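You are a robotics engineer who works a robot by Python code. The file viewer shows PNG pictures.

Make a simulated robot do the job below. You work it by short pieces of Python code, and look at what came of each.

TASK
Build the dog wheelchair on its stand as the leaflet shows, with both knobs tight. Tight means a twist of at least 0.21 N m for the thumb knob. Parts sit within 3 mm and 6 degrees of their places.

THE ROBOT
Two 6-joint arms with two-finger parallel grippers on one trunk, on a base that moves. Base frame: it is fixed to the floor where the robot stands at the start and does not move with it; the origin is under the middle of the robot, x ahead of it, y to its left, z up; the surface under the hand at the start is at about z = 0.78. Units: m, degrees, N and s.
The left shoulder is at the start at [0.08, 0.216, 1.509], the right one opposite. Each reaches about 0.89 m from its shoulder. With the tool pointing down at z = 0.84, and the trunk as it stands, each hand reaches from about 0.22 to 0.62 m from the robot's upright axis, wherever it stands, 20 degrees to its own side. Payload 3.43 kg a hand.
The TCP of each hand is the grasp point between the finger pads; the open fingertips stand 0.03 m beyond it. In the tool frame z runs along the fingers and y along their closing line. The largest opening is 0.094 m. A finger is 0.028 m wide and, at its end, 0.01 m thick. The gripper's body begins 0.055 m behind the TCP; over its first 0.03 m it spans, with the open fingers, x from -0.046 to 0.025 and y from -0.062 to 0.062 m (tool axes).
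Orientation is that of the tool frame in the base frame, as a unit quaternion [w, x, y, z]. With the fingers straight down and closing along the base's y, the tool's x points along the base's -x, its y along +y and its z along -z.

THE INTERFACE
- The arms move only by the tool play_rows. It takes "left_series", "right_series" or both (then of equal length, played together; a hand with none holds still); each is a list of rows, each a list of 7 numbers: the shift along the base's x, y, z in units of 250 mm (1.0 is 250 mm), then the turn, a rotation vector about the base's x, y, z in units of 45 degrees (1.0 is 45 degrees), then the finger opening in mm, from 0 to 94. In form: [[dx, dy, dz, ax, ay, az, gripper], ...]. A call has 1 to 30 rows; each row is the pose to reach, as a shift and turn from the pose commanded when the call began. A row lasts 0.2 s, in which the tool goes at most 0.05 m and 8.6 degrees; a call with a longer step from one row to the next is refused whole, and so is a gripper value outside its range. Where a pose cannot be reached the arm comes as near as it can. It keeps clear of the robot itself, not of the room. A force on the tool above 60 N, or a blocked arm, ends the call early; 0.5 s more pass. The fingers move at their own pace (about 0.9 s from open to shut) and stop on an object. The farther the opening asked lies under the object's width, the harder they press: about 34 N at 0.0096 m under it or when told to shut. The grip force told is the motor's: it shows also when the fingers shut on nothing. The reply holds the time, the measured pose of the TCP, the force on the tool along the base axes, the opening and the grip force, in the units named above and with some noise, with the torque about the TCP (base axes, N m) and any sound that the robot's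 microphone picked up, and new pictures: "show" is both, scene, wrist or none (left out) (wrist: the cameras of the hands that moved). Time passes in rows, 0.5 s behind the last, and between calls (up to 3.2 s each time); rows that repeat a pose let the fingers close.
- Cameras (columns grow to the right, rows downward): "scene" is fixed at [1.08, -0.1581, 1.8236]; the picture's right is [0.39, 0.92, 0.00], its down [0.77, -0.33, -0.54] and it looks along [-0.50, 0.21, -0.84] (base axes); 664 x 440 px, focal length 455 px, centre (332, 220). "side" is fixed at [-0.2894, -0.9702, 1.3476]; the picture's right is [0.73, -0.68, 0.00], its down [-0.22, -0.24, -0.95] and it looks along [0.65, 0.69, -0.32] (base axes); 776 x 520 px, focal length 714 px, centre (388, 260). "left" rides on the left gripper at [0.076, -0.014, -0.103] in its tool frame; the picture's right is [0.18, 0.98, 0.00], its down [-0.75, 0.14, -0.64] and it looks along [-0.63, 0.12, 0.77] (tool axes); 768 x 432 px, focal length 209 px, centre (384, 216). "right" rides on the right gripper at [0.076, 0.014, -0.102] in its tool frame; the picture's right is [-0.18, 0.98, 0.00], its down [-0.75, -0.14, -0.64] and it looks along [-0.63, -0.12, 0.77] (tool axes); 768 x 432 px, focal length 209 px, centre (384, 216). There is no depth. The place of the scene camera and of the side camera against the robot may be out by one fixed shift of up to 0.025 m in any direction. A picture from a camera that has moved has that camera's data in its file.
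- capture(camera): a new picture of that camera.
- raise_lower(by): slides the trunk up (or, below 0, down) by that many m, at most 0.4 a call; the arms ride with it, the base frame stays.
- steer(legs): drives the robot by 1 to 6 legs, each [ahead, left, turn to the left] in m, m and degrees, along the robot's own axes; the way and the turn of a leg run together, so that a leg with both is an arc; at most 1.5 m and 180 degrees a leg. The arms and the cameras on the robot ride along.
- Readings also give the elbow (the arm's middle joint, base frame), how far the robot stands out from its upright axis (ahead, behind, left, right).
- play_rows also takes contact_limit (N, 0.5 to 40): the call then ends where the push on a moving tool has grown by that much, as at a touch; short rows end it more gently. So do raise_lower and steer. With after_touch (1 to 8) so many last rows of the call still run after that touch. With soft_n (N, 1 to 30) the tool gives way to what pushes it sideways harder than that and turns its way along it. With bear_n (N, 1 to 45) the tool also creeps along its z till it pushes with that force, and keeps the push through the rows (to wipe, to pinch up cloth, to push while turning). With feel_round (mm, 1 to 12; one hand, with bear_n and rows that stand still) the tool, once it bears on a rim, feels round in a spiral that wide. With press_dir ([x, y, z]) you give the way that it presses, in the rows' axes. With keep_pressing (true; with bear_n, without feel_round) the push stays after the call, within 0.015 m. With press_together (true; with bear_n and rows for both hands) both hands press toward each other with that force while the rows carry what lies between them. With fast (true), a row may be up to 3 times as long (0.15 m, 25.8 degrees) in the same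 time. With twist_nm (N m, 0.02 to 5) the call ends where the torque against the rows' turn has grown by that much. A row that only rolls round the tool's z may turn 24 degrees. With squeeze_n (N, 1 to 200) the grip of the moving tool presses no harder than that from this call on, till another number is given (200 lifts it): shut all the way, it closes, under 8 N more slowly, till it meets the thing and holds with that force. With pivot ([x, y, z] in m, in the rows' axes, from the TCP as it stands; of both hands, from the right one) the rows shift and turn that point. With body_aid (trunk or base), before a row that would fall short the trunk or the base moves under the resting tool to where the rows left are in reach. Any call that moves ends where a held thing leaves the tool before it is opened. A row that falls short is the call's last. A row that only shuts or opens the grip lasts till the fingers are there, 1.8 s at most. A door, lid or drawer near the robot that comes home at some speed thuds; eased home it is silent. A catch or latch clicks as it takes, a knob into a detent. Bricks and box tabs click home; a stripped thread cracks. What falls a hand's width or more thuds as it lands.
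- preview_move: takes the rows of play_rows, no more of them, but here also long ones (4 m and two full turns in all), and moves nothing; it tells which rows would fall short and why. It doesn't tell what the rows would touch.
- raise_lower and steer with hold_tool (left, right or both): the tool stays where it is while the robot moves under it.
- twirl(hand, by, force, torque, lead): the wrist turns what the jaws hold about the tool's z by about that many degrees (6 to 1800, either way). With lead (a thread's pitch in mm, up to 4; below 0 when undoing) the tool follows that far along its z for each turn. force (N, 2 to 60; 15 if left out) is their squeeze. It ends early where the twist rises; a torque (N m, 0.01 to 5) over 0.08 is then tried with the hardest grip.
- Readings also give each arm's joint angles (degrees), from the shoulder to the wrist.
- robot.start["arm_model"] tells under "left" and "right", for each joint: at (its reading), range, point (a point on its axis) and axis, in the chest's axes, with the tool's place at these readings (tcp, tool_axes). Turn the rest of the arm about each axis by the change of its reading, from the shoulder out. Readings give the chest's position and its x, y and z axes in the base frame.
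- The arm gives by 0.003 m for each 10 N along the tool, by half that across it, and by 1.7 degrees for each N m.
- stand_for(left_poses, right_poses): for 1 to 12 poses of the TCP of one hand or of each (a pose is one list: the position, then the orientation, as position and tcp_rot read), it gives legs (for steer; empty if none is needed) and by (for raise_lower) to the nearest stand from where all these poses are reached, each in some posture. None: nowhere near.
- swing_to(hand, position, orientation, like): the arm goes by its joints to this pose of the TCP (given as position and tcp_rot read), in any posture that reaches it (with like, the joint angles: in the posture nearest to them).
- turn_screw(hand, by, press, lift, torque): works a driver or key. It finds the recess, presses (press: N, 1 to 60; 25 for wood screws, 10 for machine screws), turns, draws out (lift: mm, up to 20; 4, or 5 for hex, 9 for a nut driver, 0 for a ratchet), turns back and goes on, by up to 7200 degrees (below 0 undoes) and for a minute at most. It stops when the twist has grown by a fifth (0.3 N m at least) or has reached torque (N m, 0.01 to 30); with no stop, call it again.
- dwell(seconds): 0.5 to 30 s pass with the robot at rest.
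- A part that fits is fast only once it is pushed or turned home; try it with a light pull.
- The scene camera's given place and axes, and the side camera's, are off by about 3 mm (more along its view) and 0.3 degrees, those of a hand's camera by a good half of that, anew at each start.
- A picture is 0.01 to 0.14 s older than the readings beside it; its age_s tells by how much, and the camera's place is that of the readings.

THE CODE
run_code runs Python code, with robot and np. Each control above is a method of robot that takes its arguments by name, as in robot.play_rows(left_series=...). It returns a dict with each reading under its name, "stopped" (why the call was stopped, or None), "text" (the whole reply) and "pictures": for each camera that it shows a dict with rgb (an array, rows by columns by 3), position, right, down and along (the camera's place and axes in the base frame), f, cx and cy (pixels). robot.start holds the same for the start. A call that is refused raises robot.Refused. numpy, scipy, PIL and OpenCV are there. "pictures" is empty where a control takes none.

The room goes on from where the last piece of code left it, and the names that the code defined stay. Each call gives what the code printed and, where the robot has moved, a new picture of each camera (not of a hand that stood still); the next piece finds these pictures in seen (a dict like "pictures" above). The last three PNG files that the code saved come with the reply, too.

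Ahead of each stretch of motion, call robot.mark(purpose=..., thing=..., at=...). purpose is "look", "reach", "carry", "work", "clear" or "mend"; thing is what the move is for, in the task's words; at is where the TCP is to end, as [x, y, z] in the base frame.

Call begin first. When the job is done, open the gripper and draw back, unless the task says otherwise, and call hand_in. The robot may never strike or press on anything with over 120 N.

Request:
begin()

```text
The code runs in /workdir/runs/start0.
clock: 0.0
left_position: [0.6054, 0.5458, 1.1223]
left_tcp_rot: [-0.001, 0.001, 1.0, 0.001]
left_ft_force: [0.0, -0.1, 0.6]
left_wrist_torque: [0.01, 0.0, 0.0]
left_grip_width: 0.0943
left_grasp_force: 0.1
left_joint angles: [32.3, 50.0, 0.0, 51.1, 0.0, -101.1, -32.3]
left_elbow: [0.3329, 0.3784, 1.3056]
right_position: [0.5185, -0.3682, 1.0744]
right_tcp_rot: [0.0, 0.0, 1.0, 0.0]
right_ft_force: [-0.8, 0.8, 0.3]
right_wrist_torque: [0.01, -0.02, -0.01]
right_grip_width: 0.0938
right_grasp_force: 0.1
right_joint angles: [19.2, 20.3, 0.0, 94.3, 0.0, -114.6, -19.2]
right_elbow: [0.2321, -0.2663, 1.1826]
trunk travel left (down, up): [-0.84, 0.0]
robot x, y, heading: [0.0023, 0.0007, -0.2]
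stands out: [0.657, 0.332, 0.609, 0.43]
chest position: [-0.0007, 0.0004, 1.5088]
chest axes: [[1.0, 0.0, -0.0003], [0.0, 1.0, 0.0], [0.0003, 0.0, 1.0]]
at 0 s; pictures: scene, right, left, side
```

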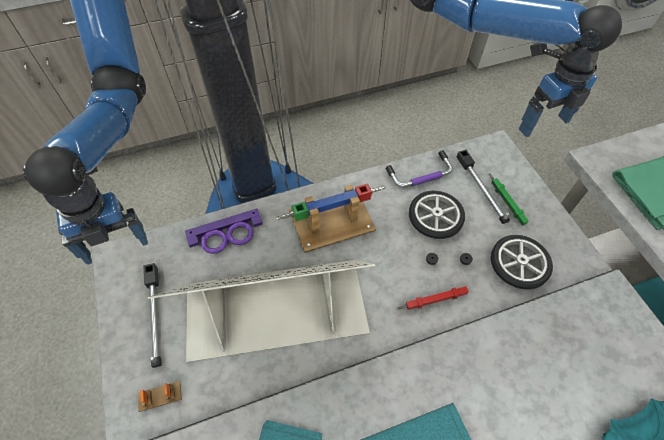

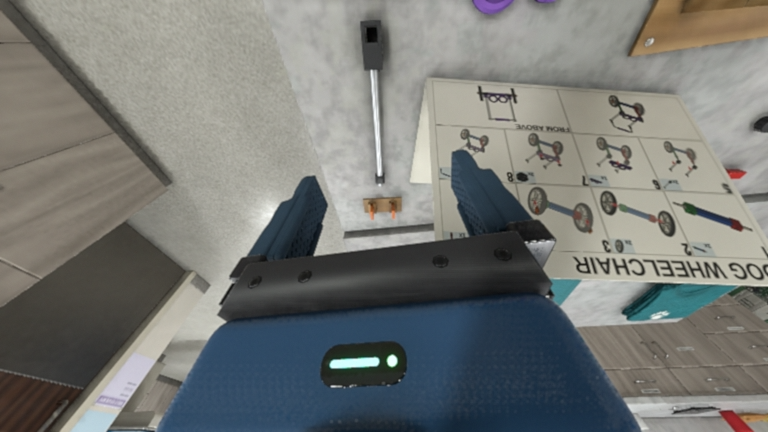

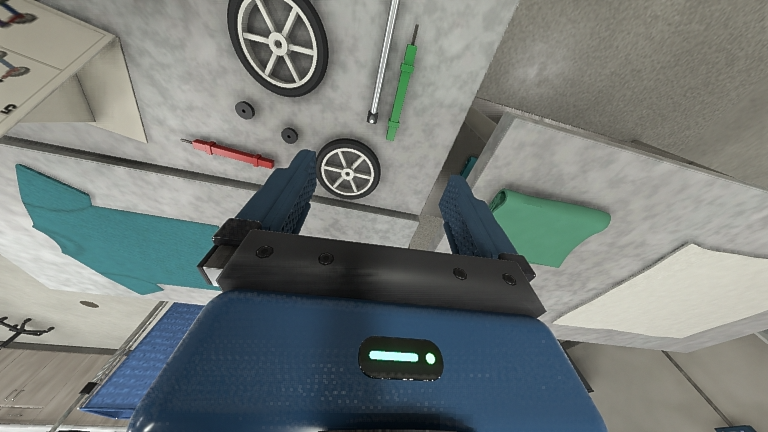

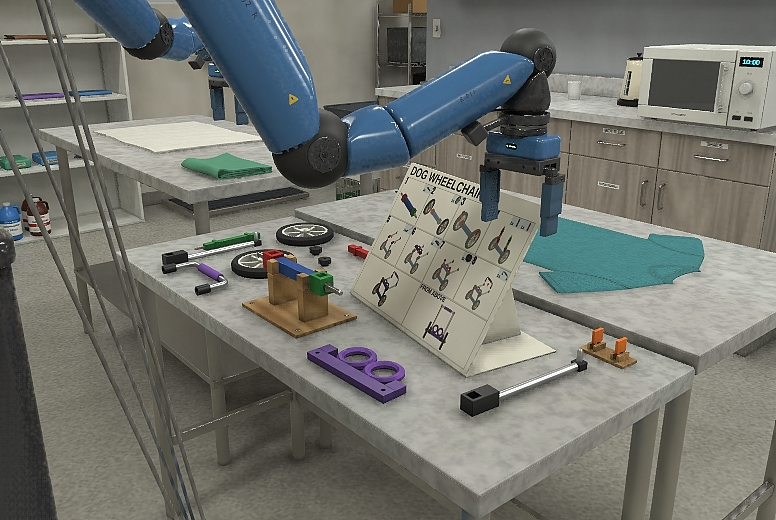

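```python
from PIL import Image
import numpy as np, cv2
print(robot.start.keys())
P=robot.start['pictures']
for k,v in P.items():
    print(k,{a:b for a,b in v.items() if a!='rgb'})
    Image.fromarray(v['rgb']).save(f'/workdir/runs/start0/s0_{k}.png')
print(robot.start['arm_model'])
def crop(im,x0,y0,x1,y1,s,fn,rot=0):
    a=Image.fromarray(im).crop((x0,y0,x1,y1)).resize((int((x1-x0)*s),int((y1-y0)*s)),Image.BICUBIC)
    if rot: a=a.rotate(rot,expand=True)
    a.save(fn)
crop(P['right']['rgb'],410,60,768,300,4,'a.png',180)
crop(P['side']['rgb'],340,150,560,390,5,'b.png')
crop(P['scene']['rgb'],120,130,580,420,3,'c.png')
```

```text
dict_keys(['stopped', 'text', 'clock', 'left_position', 'left_tcp_rot', 'left_ft_force', 'left_wrist_torque', 'left_grip_width', 'left_grasp_force', 'left_joint angles', 'left_elbow', 'right_position', 'right_tcp_rot', 'right_ft_force', 'right_wrist_torque', 'right_grip_width', 'right_grasp_force', 'right_joint angles', 'right_elbow', 'trunk travel left (down, up)', 'robot x, y, heading', 'stands out', 'chest position', 'chest axes', 'pictures', 'arm_model'])
scene {'position': array([ 1.08  , -0.1581,  1.8236]), 'right': array([0.391 , 0.9204, 0.    ]), 'down': array([ 0.7743, -0.3289, -0.5406]), 'along': array([-0.4976,  0.2114, -0.8413]), 'f': 454.8, 'cx': 332.0, 'cy': 220.0, 'age_s': 0.047}
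right {'position': array([ 0.4429, -0.3547,  1.1773]), 'right': array([ 0.1851,  0.9827, -0.    ]), 'down': array([ 0.7532, -0.1419,  0.6424]), 'along': array([ 0.6313, -0.1189, -0.7664]), 'f': 209.0, 'cx': 384.0, 'cy': 216.0, 'age_s': 0.035}
left {'position': array([0.5272, 0.5341, 1.2261]), 'right': array([-1.830e-01,  9.831e-01,  5.000e-04]), 'down': array([0.7537, 0.14  , 0.6421]), 'along': array([ 0.6312,  0.118 , -0.7666]), 'f': 209.0, 'cx': 384.0, 'cy': 216.0, 'age_s': 0.041}
side {'position': array([-0.2894, -0.9702,  1.3476]), 'right': array([ 0.7307, -0.6827,  0.    ]), 'down': array([-0.2218, -0.2374, -0.9457]), 'along': array([ 0.6457,  0.6911, -0.3249]), 'f': 714.3, 'cx': 388.0, 'cy': 260.0, 'age_s': 0.042}
{'left': {'at': [32.32, 49.99, 0.0, 51.15, 0.0, -101.14, -32.32], 'range': [[-107.0, 107.0], [-66.0, 124.0], [0.0, 0.0], [2.0, 147.0], [-164.0, 164.0], [-115.0, 115.0], [-172.0, 172.0]], 'point': [[0.0796, 0.2156, 0.1021], [0.0796, 0.2156, 0.0002], [0.15, 0.2601, -0.0696], [0.3343, 0.3767, -0.2044], [0.4246, 0.4338, -0.221], [0.6037, 0.5471, -0.1793], [0.6037, 0.5471, -0.2493]], 'axis': [[-0.0003, 0.0, 1.0], [0.5347, -0.8451, 0.0001], [0.0, 0.0, 0.0], [0.5347, -0.8451, 0.0001], [-0.8291, -0.5246, -0.1933], [0.5347, -0.8451, 0.0001], [-0.0002, 0.0, 1.0]], 'slides': [False, False, False, False, False, False, False], 'tcp': [0.6037, 0.5471, -0.3843], 'tool_axes': [[-1.0, 0.0, -0.0002], [0.0, 1.0, 0.0], [0.0002, 0.0, -1.0]]}, 'right': {'at': [19.2, 20.33, 0.0, 94.25, 0.0, -114.58, -19.2], 'range': [[-107.0, 107.0], [-66.0, 124.0], [0.0, 0.0], [2.0, 147.0], [-164.0, 164.0], [-115.0, 115.0], [-172.0, 172.0]], 'point': [[0.0796, -0.2157, 0.1021], [0.0796, -0.2157, 0.0002], [0.1153, -0.2281, -0.1017], [0.2314, -0.2685, -0.3267], [0.3332, -0.3039, -0.3181], [0.5186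, -0.3685, -0.2282], [0.5186, -0.3685, -0.2982]], 'axis': [[0.0003, 0.0, -1.0], [-0.3288, -0.9444, -0.0001], [0.0, 0.0, 0.0], [-0.3288, -0.9444, -0.0001], [0.8587, -0.299, 0.4162], [-0.3288, -0.9444, -0.0001], [0.0003, 0.0, -1.0]], 'slides': [False, False, False, False, False, False, False], 'tcp': [0.5187, -0.3685, -0.4332], 'tool_axes': [[-1.0, 0.0, -0.0003], [0.0, 1.0, 0.0], [0.0003, 0.0, -1.0]]}}
at 0 s; pictures: a.png, b.png, c.png
```

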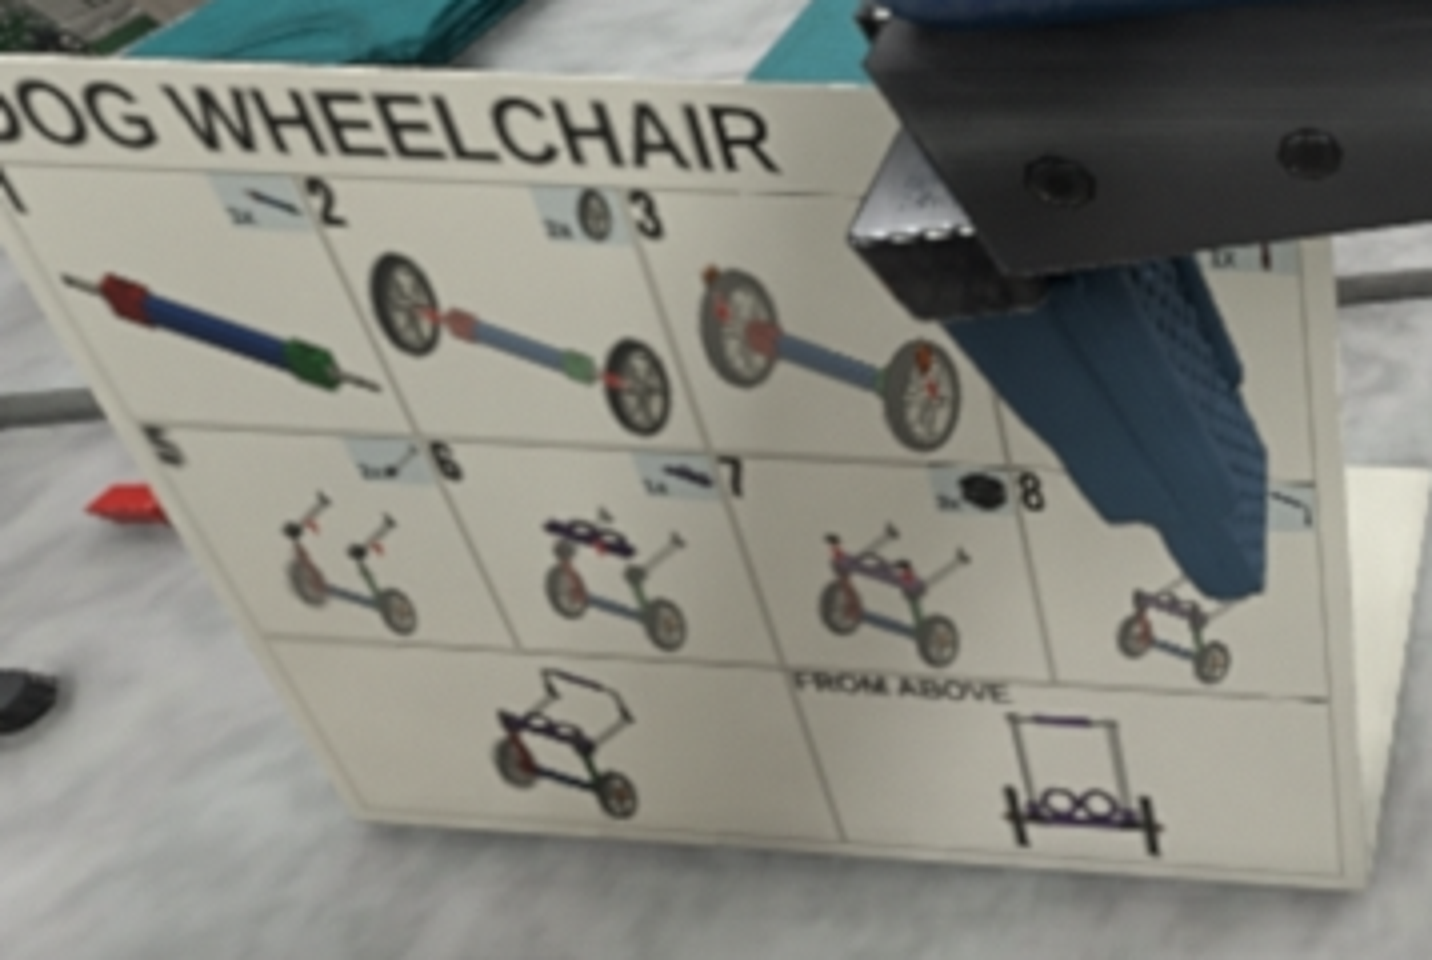

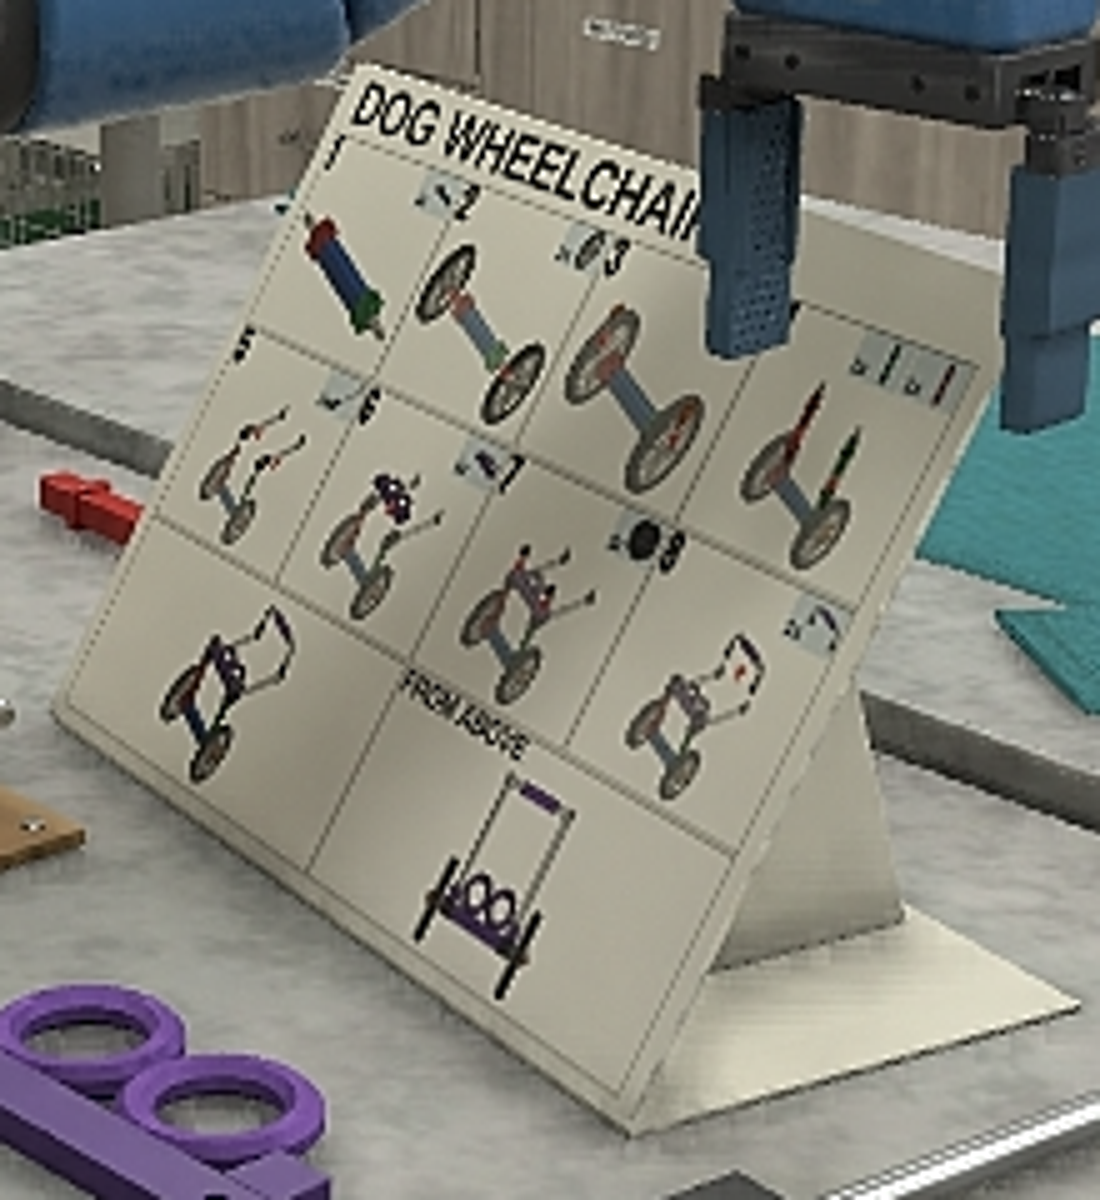

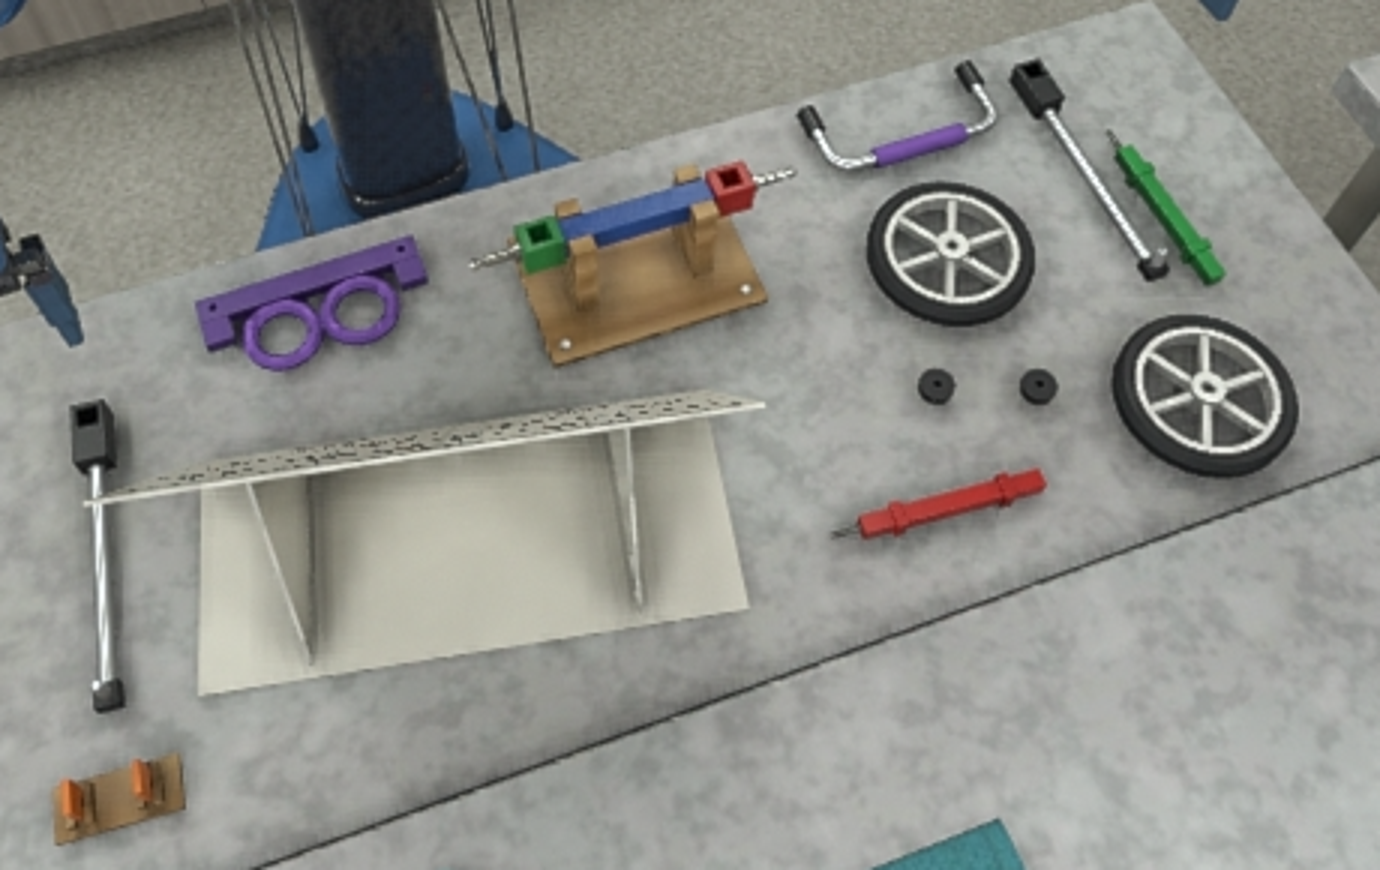

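```python
import time
def cap(cam,n=8):
    ims=[]
    for i in range(n):
        r=robot.capture(camera=cam)
        p=r['pictures'][cam]
        ims.append(p['rgb'].astype(np.float32))
    q=dict(p); q['rgb']=np.clip(np.mean(ims,0)+0.5,0,255).astype(np.uint8); q['f32']=np.mean(ims,0)
    return q
t=time.time()
A={c:cap(c,10) for c in ['scene','side','left','right']}
print(time.time()-t)
def crop(im,x0,y0,x1,y1,s,fn,rot=0,gamma=1.0):
    if isinstance(im,dict): im=im['rgb']
    a=cv2.resize(im[y0:y1,x0:x1],None,fx=s,fy=s,interpolation=cv2.INTER_CUBIC)
    if gamma!=1: a=(255*(a/255.)**gamma).astype(np.uint8)
    a=Image.fromarray(a)
    if rot: a=a.rotate(rot,expand=True)
    a.save(fn)
crop(A['side'],150,210,370,345,7,'a.png')
crop(A['side'],295,315,655,430,4,'b.png')
crop(A['scene'],370,135,570,320,7,'c.png')
```

```text
21.38630175590515
at 0 s; pictures: a.png, b.png, c.png
```

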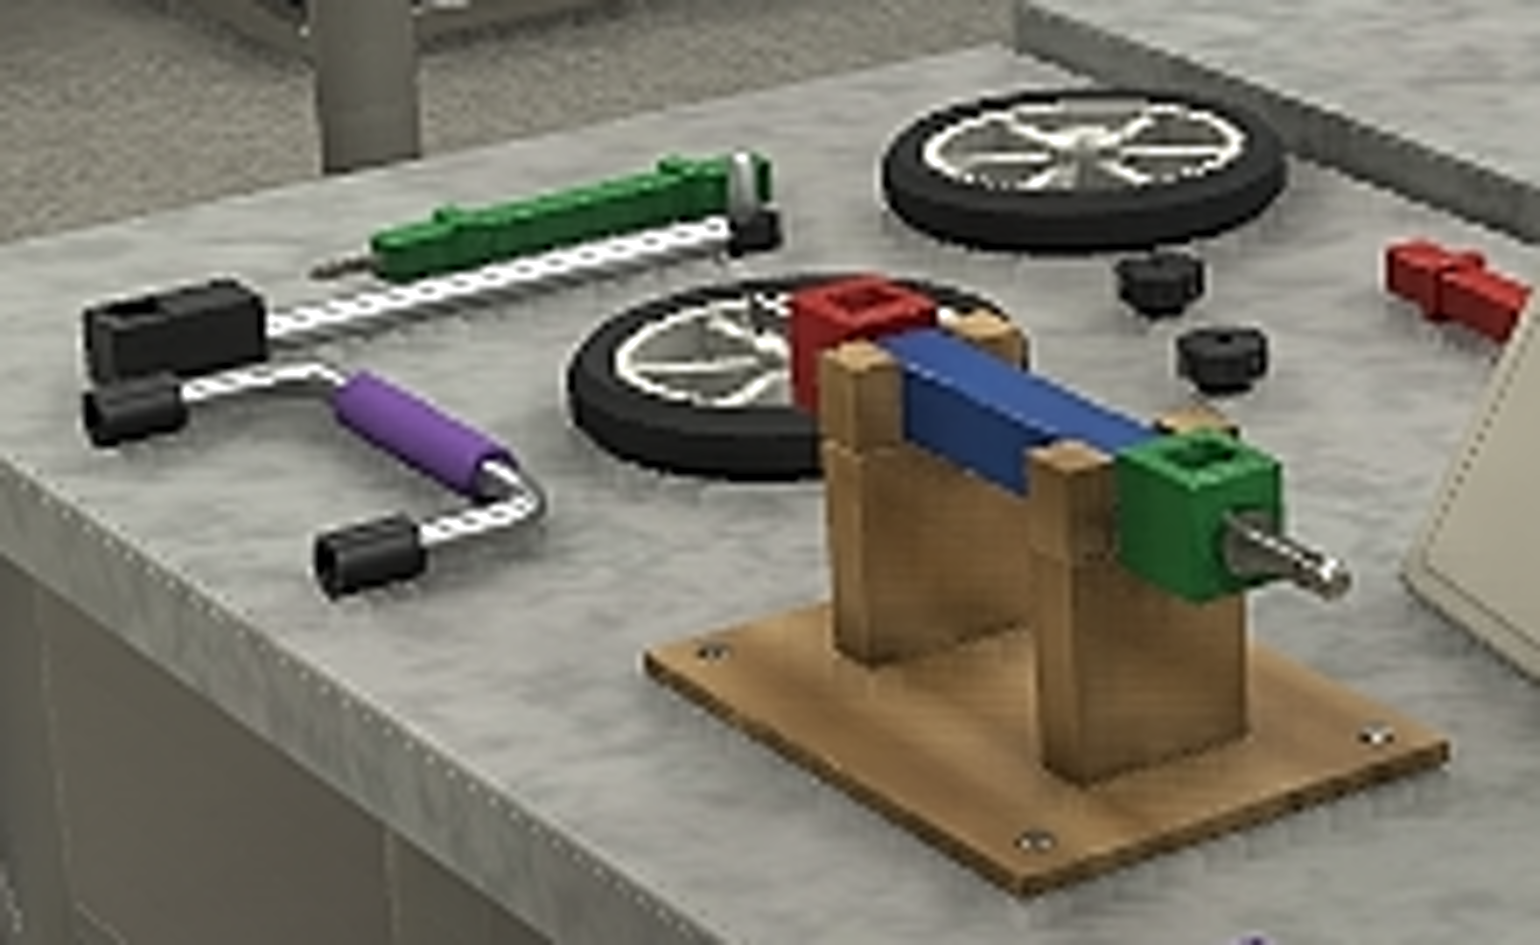

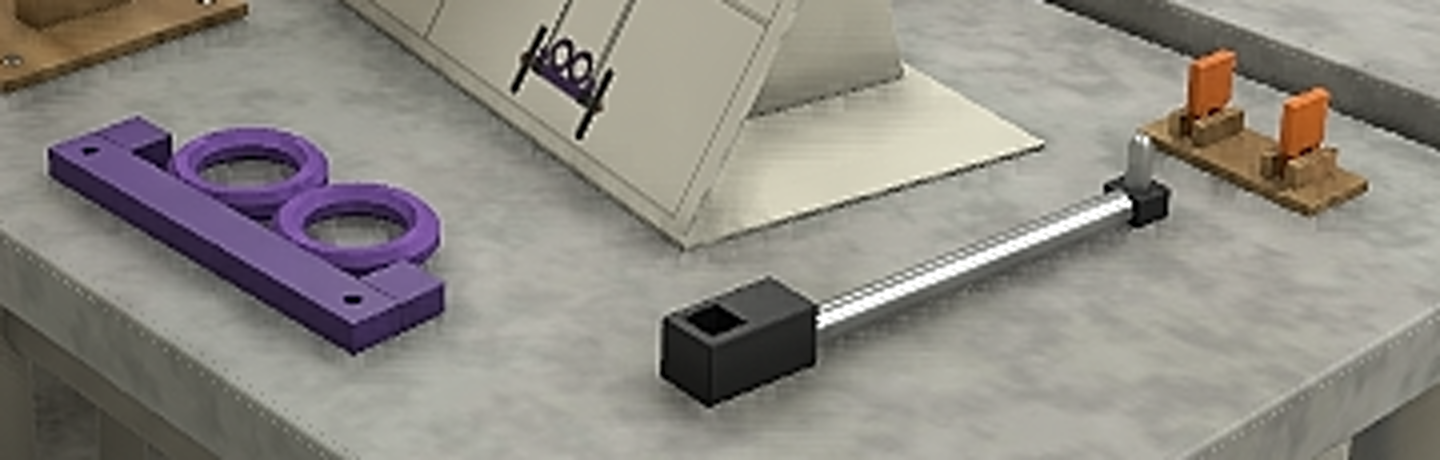

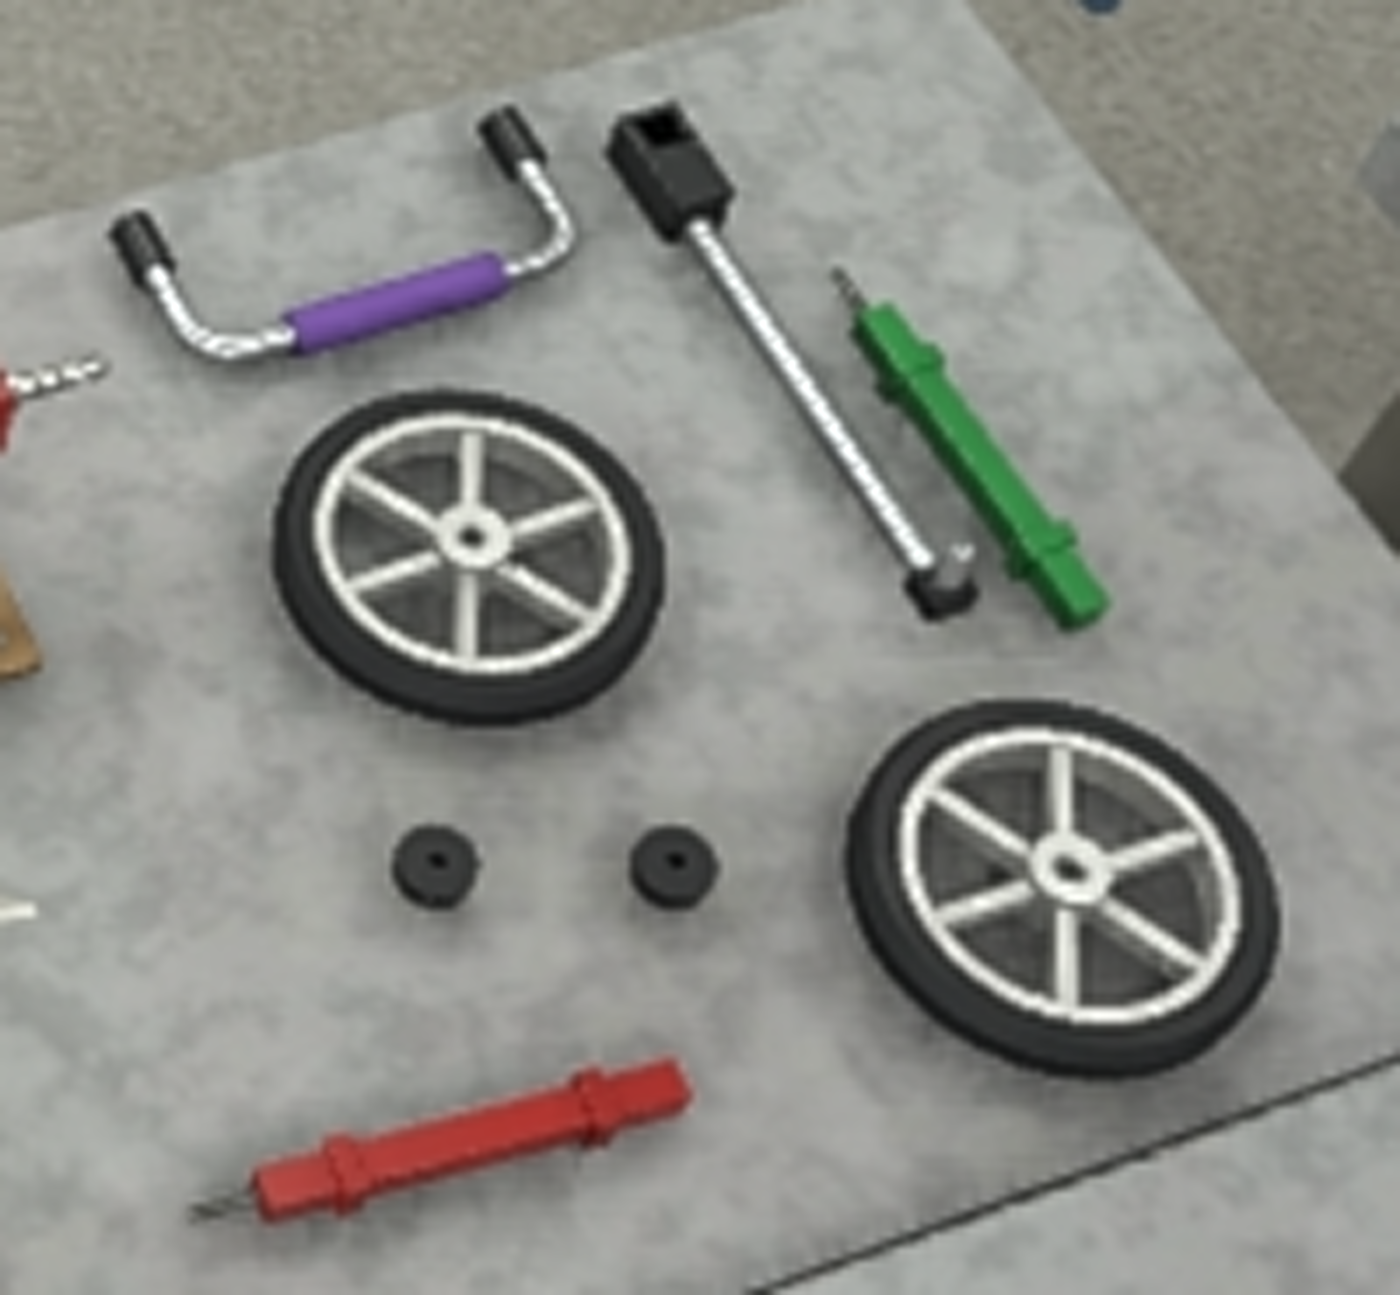

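```python
def ray(p,u,v):
    d=p['along']+p['right']*(u-p['cx'])/p['f']+p['down']*(v-p['cy'])/p['f']
    return d/np.linalg.norm(d)
def onz(p,u,v,z):
    d=ray(p,u,v); return p['position']+d*(z-p['position'][2])/d[2]
def proj(p,X):
    X=np.asarray(X,float)-p['position']
    z=X@p['along']
    return np.stack([p['cx']+p['f']*(X@p['right'])/z,p['cy']+p['f']*(X@p['down'])/z],-1)
def tri(obs):
    M=np.zeros((3,3));b=np.zeros(3)
    for p,u,v in obs:
        d=ray(p,u,v);Q=np.eye(3)-np.outer(d,d);M+=Q;b+=Q@p['position']
    X=np.linalg.solve(M,b)
    return X,[np.round(proj(p,X)-[u,v],2) for p,u,v in obs]
# leaflet rectification from side
src=np.float32([[340+360/5,150+62/5],[340+1110/5-6,150+300/5-3],[340+632/5,150+1135/5],[340+52/5,150+712/5]])
W,H=1600,1200
Hm=cv2.getPerspectiveTransform(src,np.float32([[0,0],[W,0],[W,H],[0,H]]))
Image.fromarray(cv2.warpPerspective(A['side']['rgb'],Hm,(W,H),flags=cv2.INTER_CUBIC)).save('a.png')
def r2(x,y): return [768-x/4,300-y/4]
src=np.float32([r2(-110,52),r2(1330,110),r2(1362,888),r2(358,818)])
Hm=cv2.getPerspectiveTransform(src,np.float32([[0,0],[W,0],[W,H],[0,H]]))
Image.fromarray(cv2.warpPerspective(A['right']['rgb'],Hm,(W,H),flags=cv2.INTER_CUBIC)).save('b.png')
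crop(A['left'],160,0,480,220,5,'c.png')
```

```text
at 0 s; pictures: a.png, b.png, c.png
```

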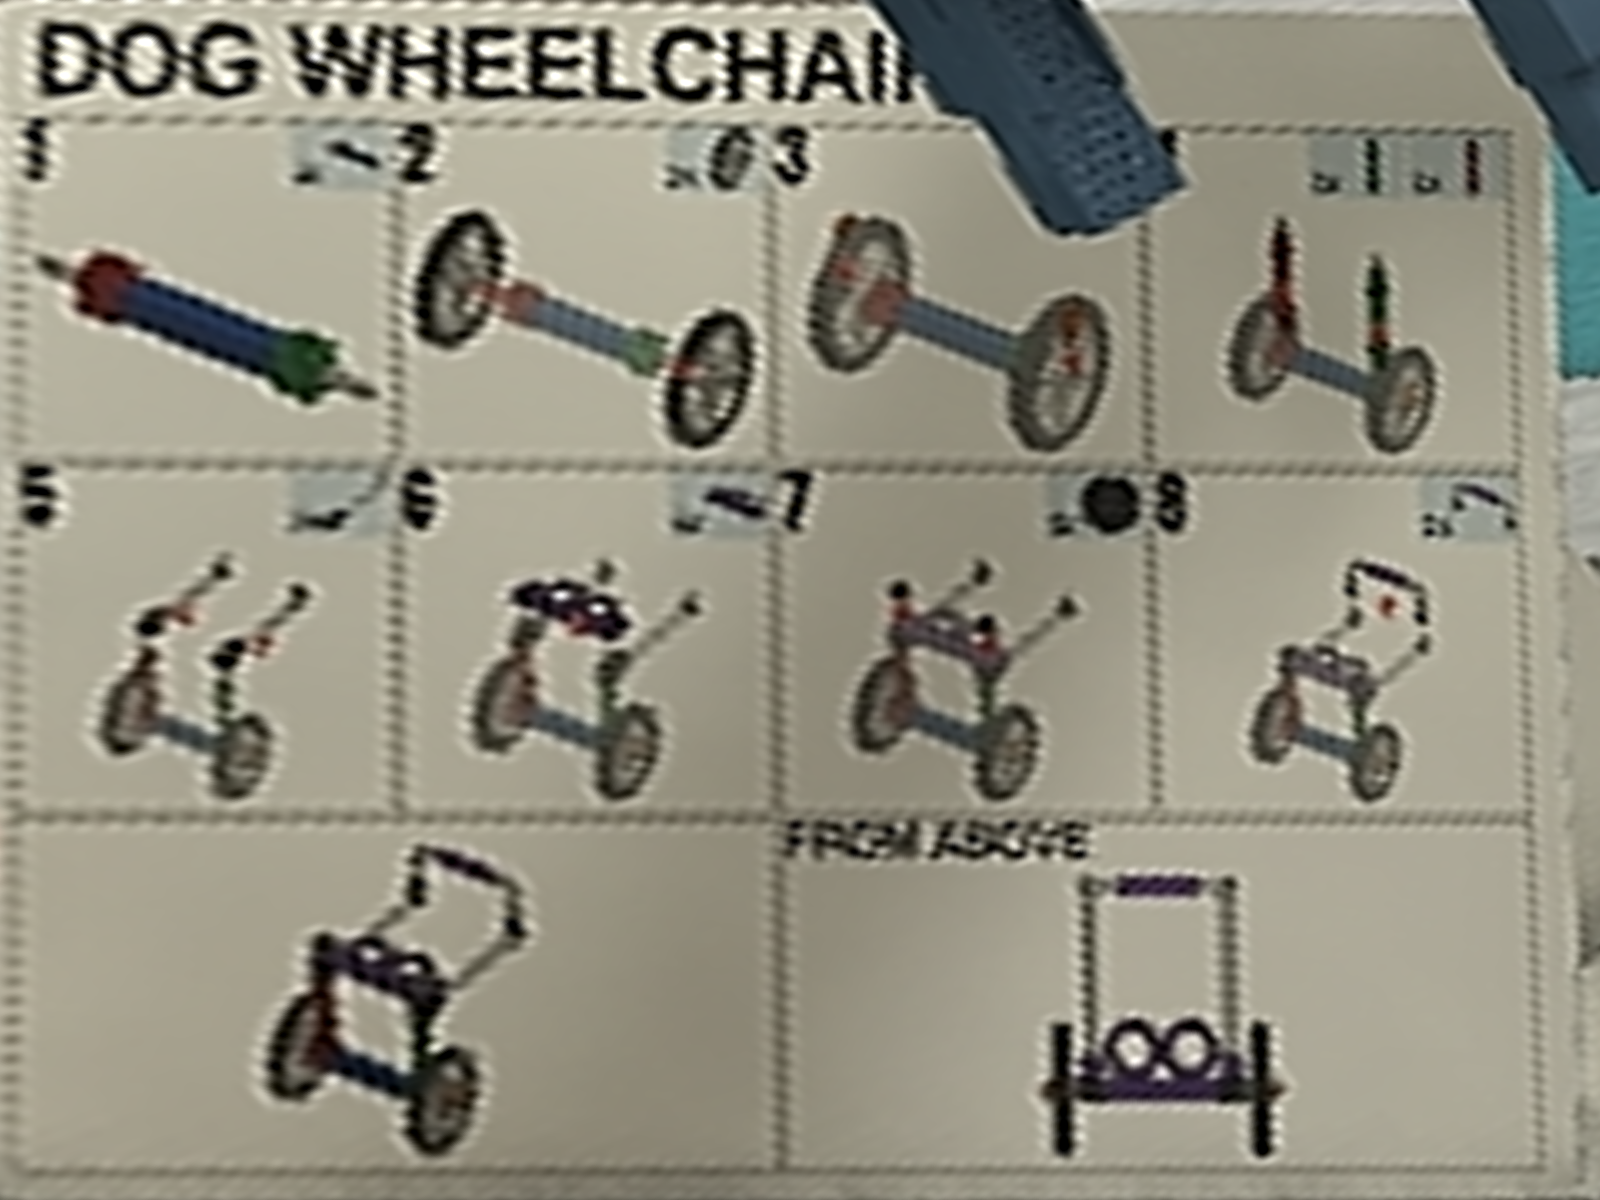

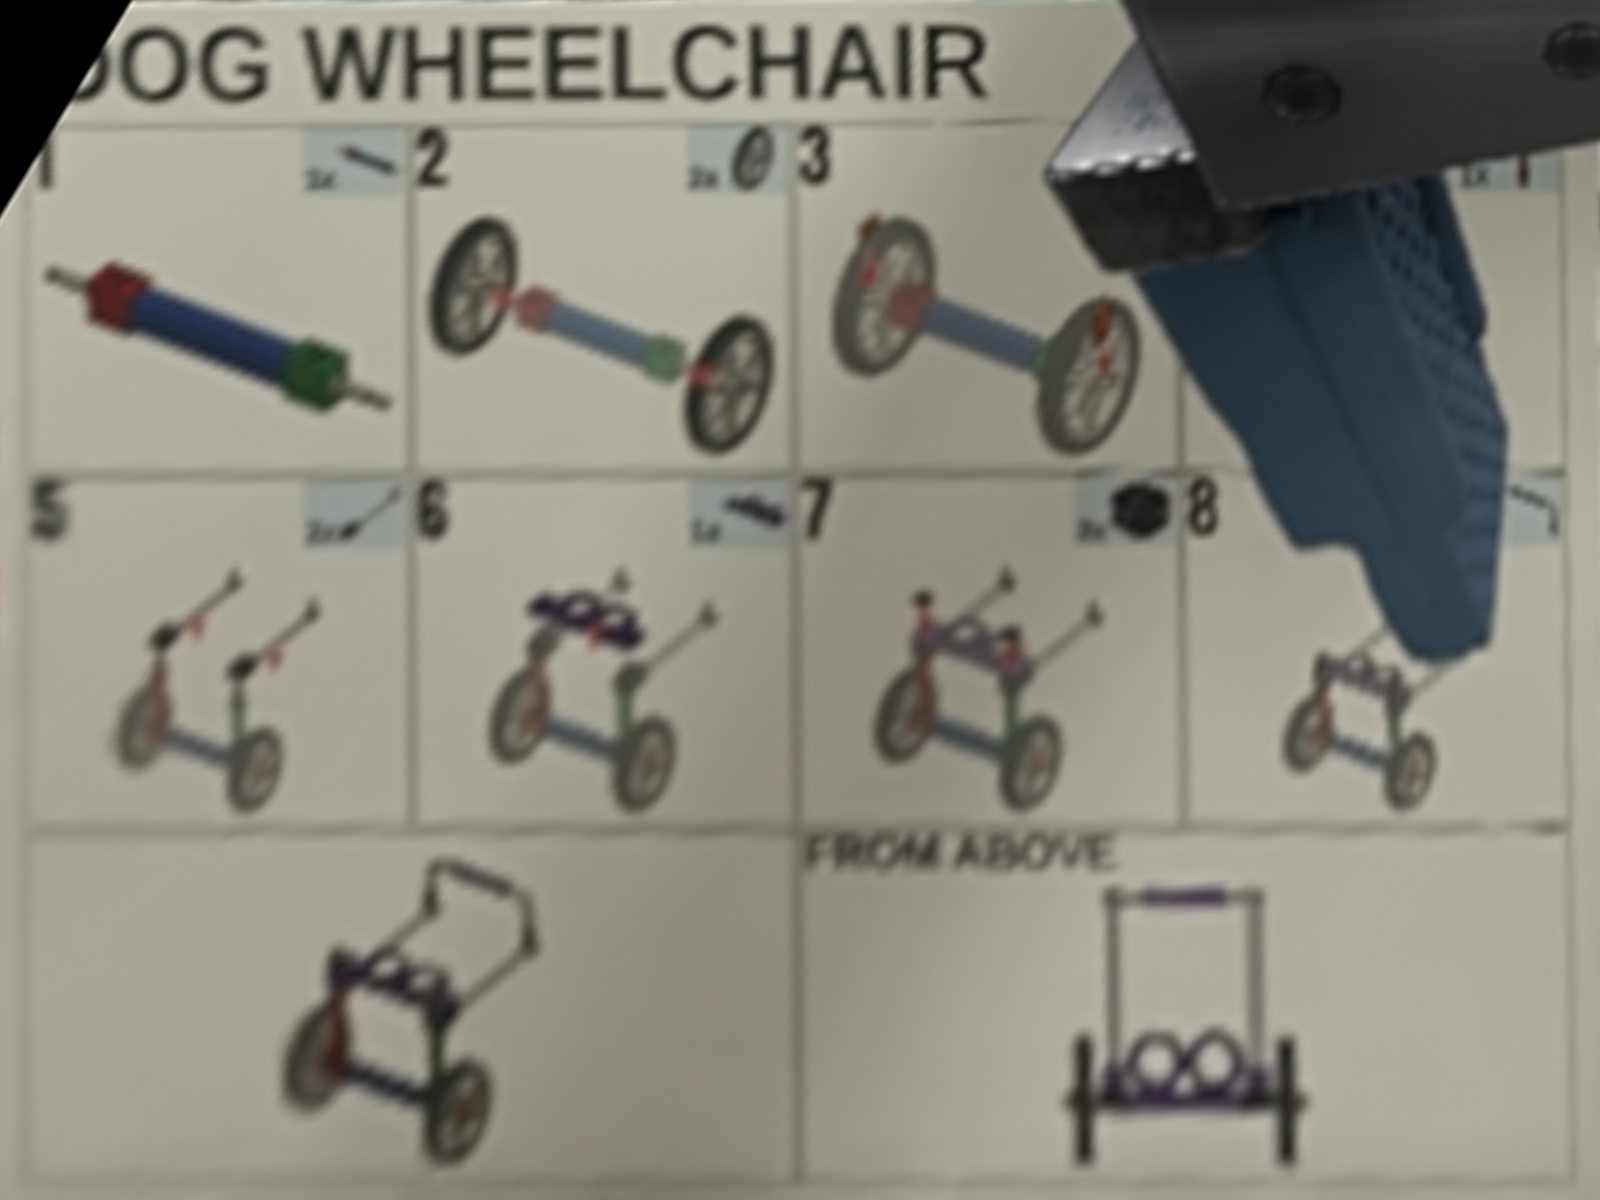

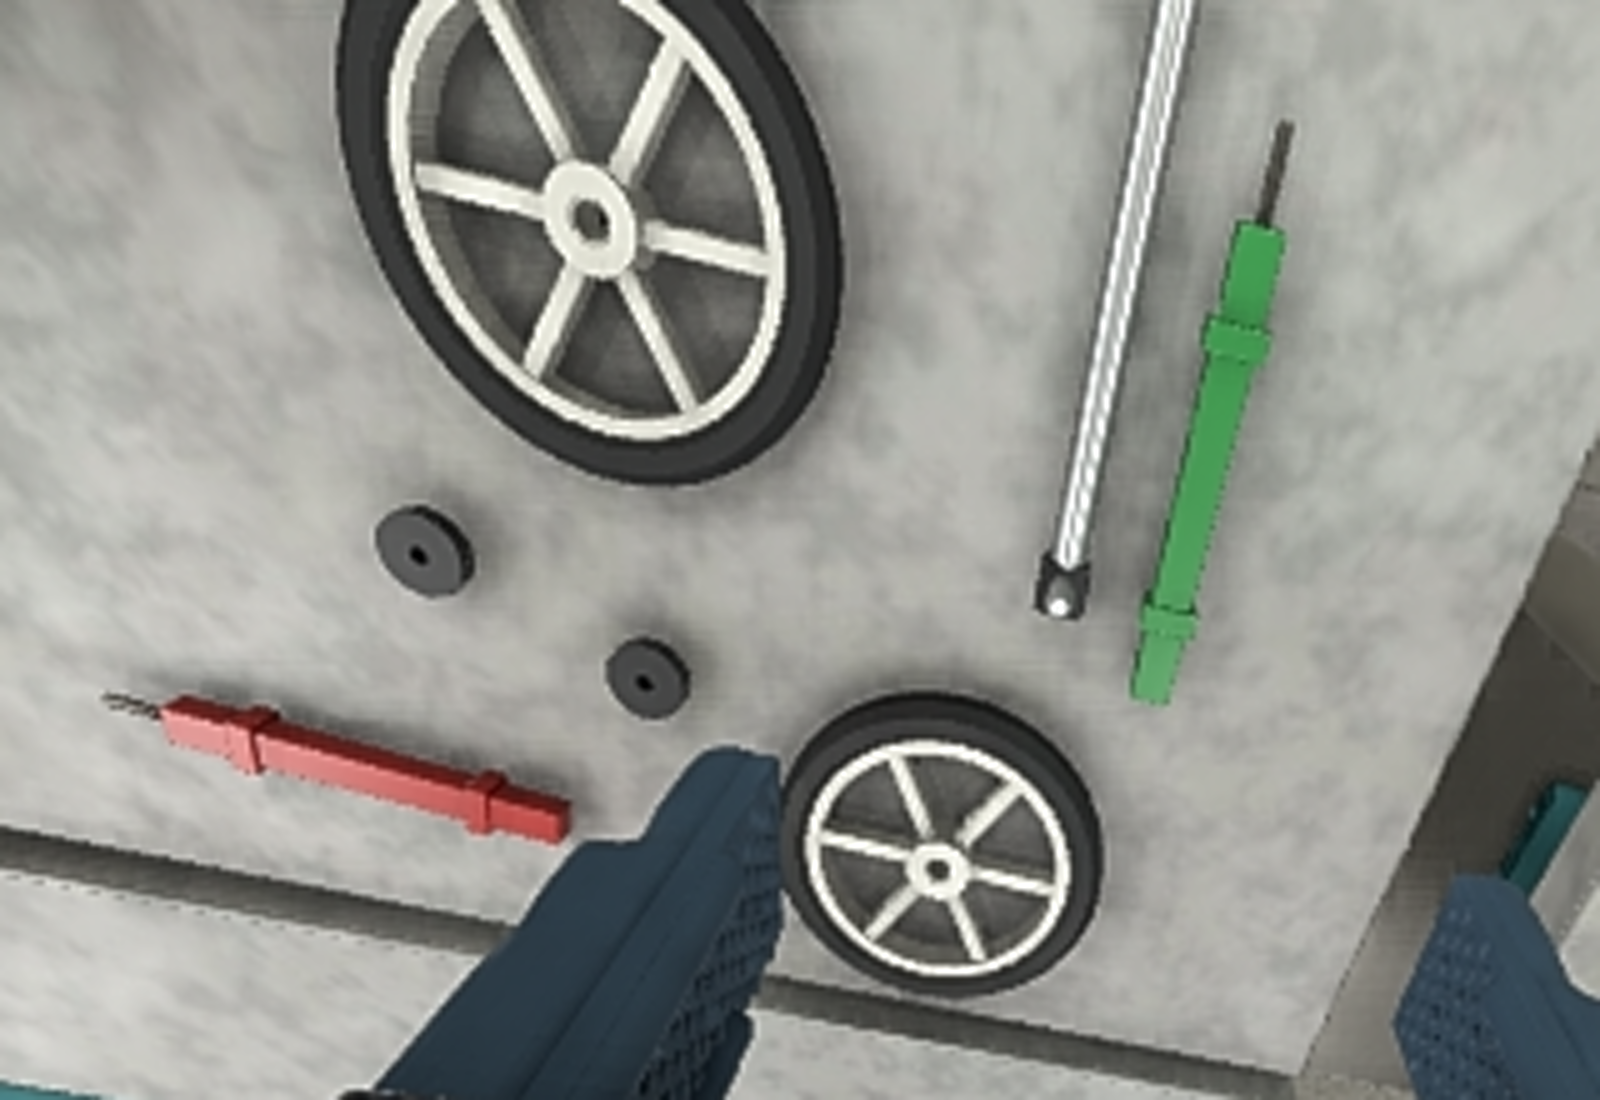

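```python
crop(A['scene'],265,175,395,260,12,'a.png')
crop(A['scene'],125,195,275,420,6,'b.png')
crop(A['right'],340,0,460,240,6,'c.png')
```

```text
at 0 s; pictures: a.png, b.png, c.png
```

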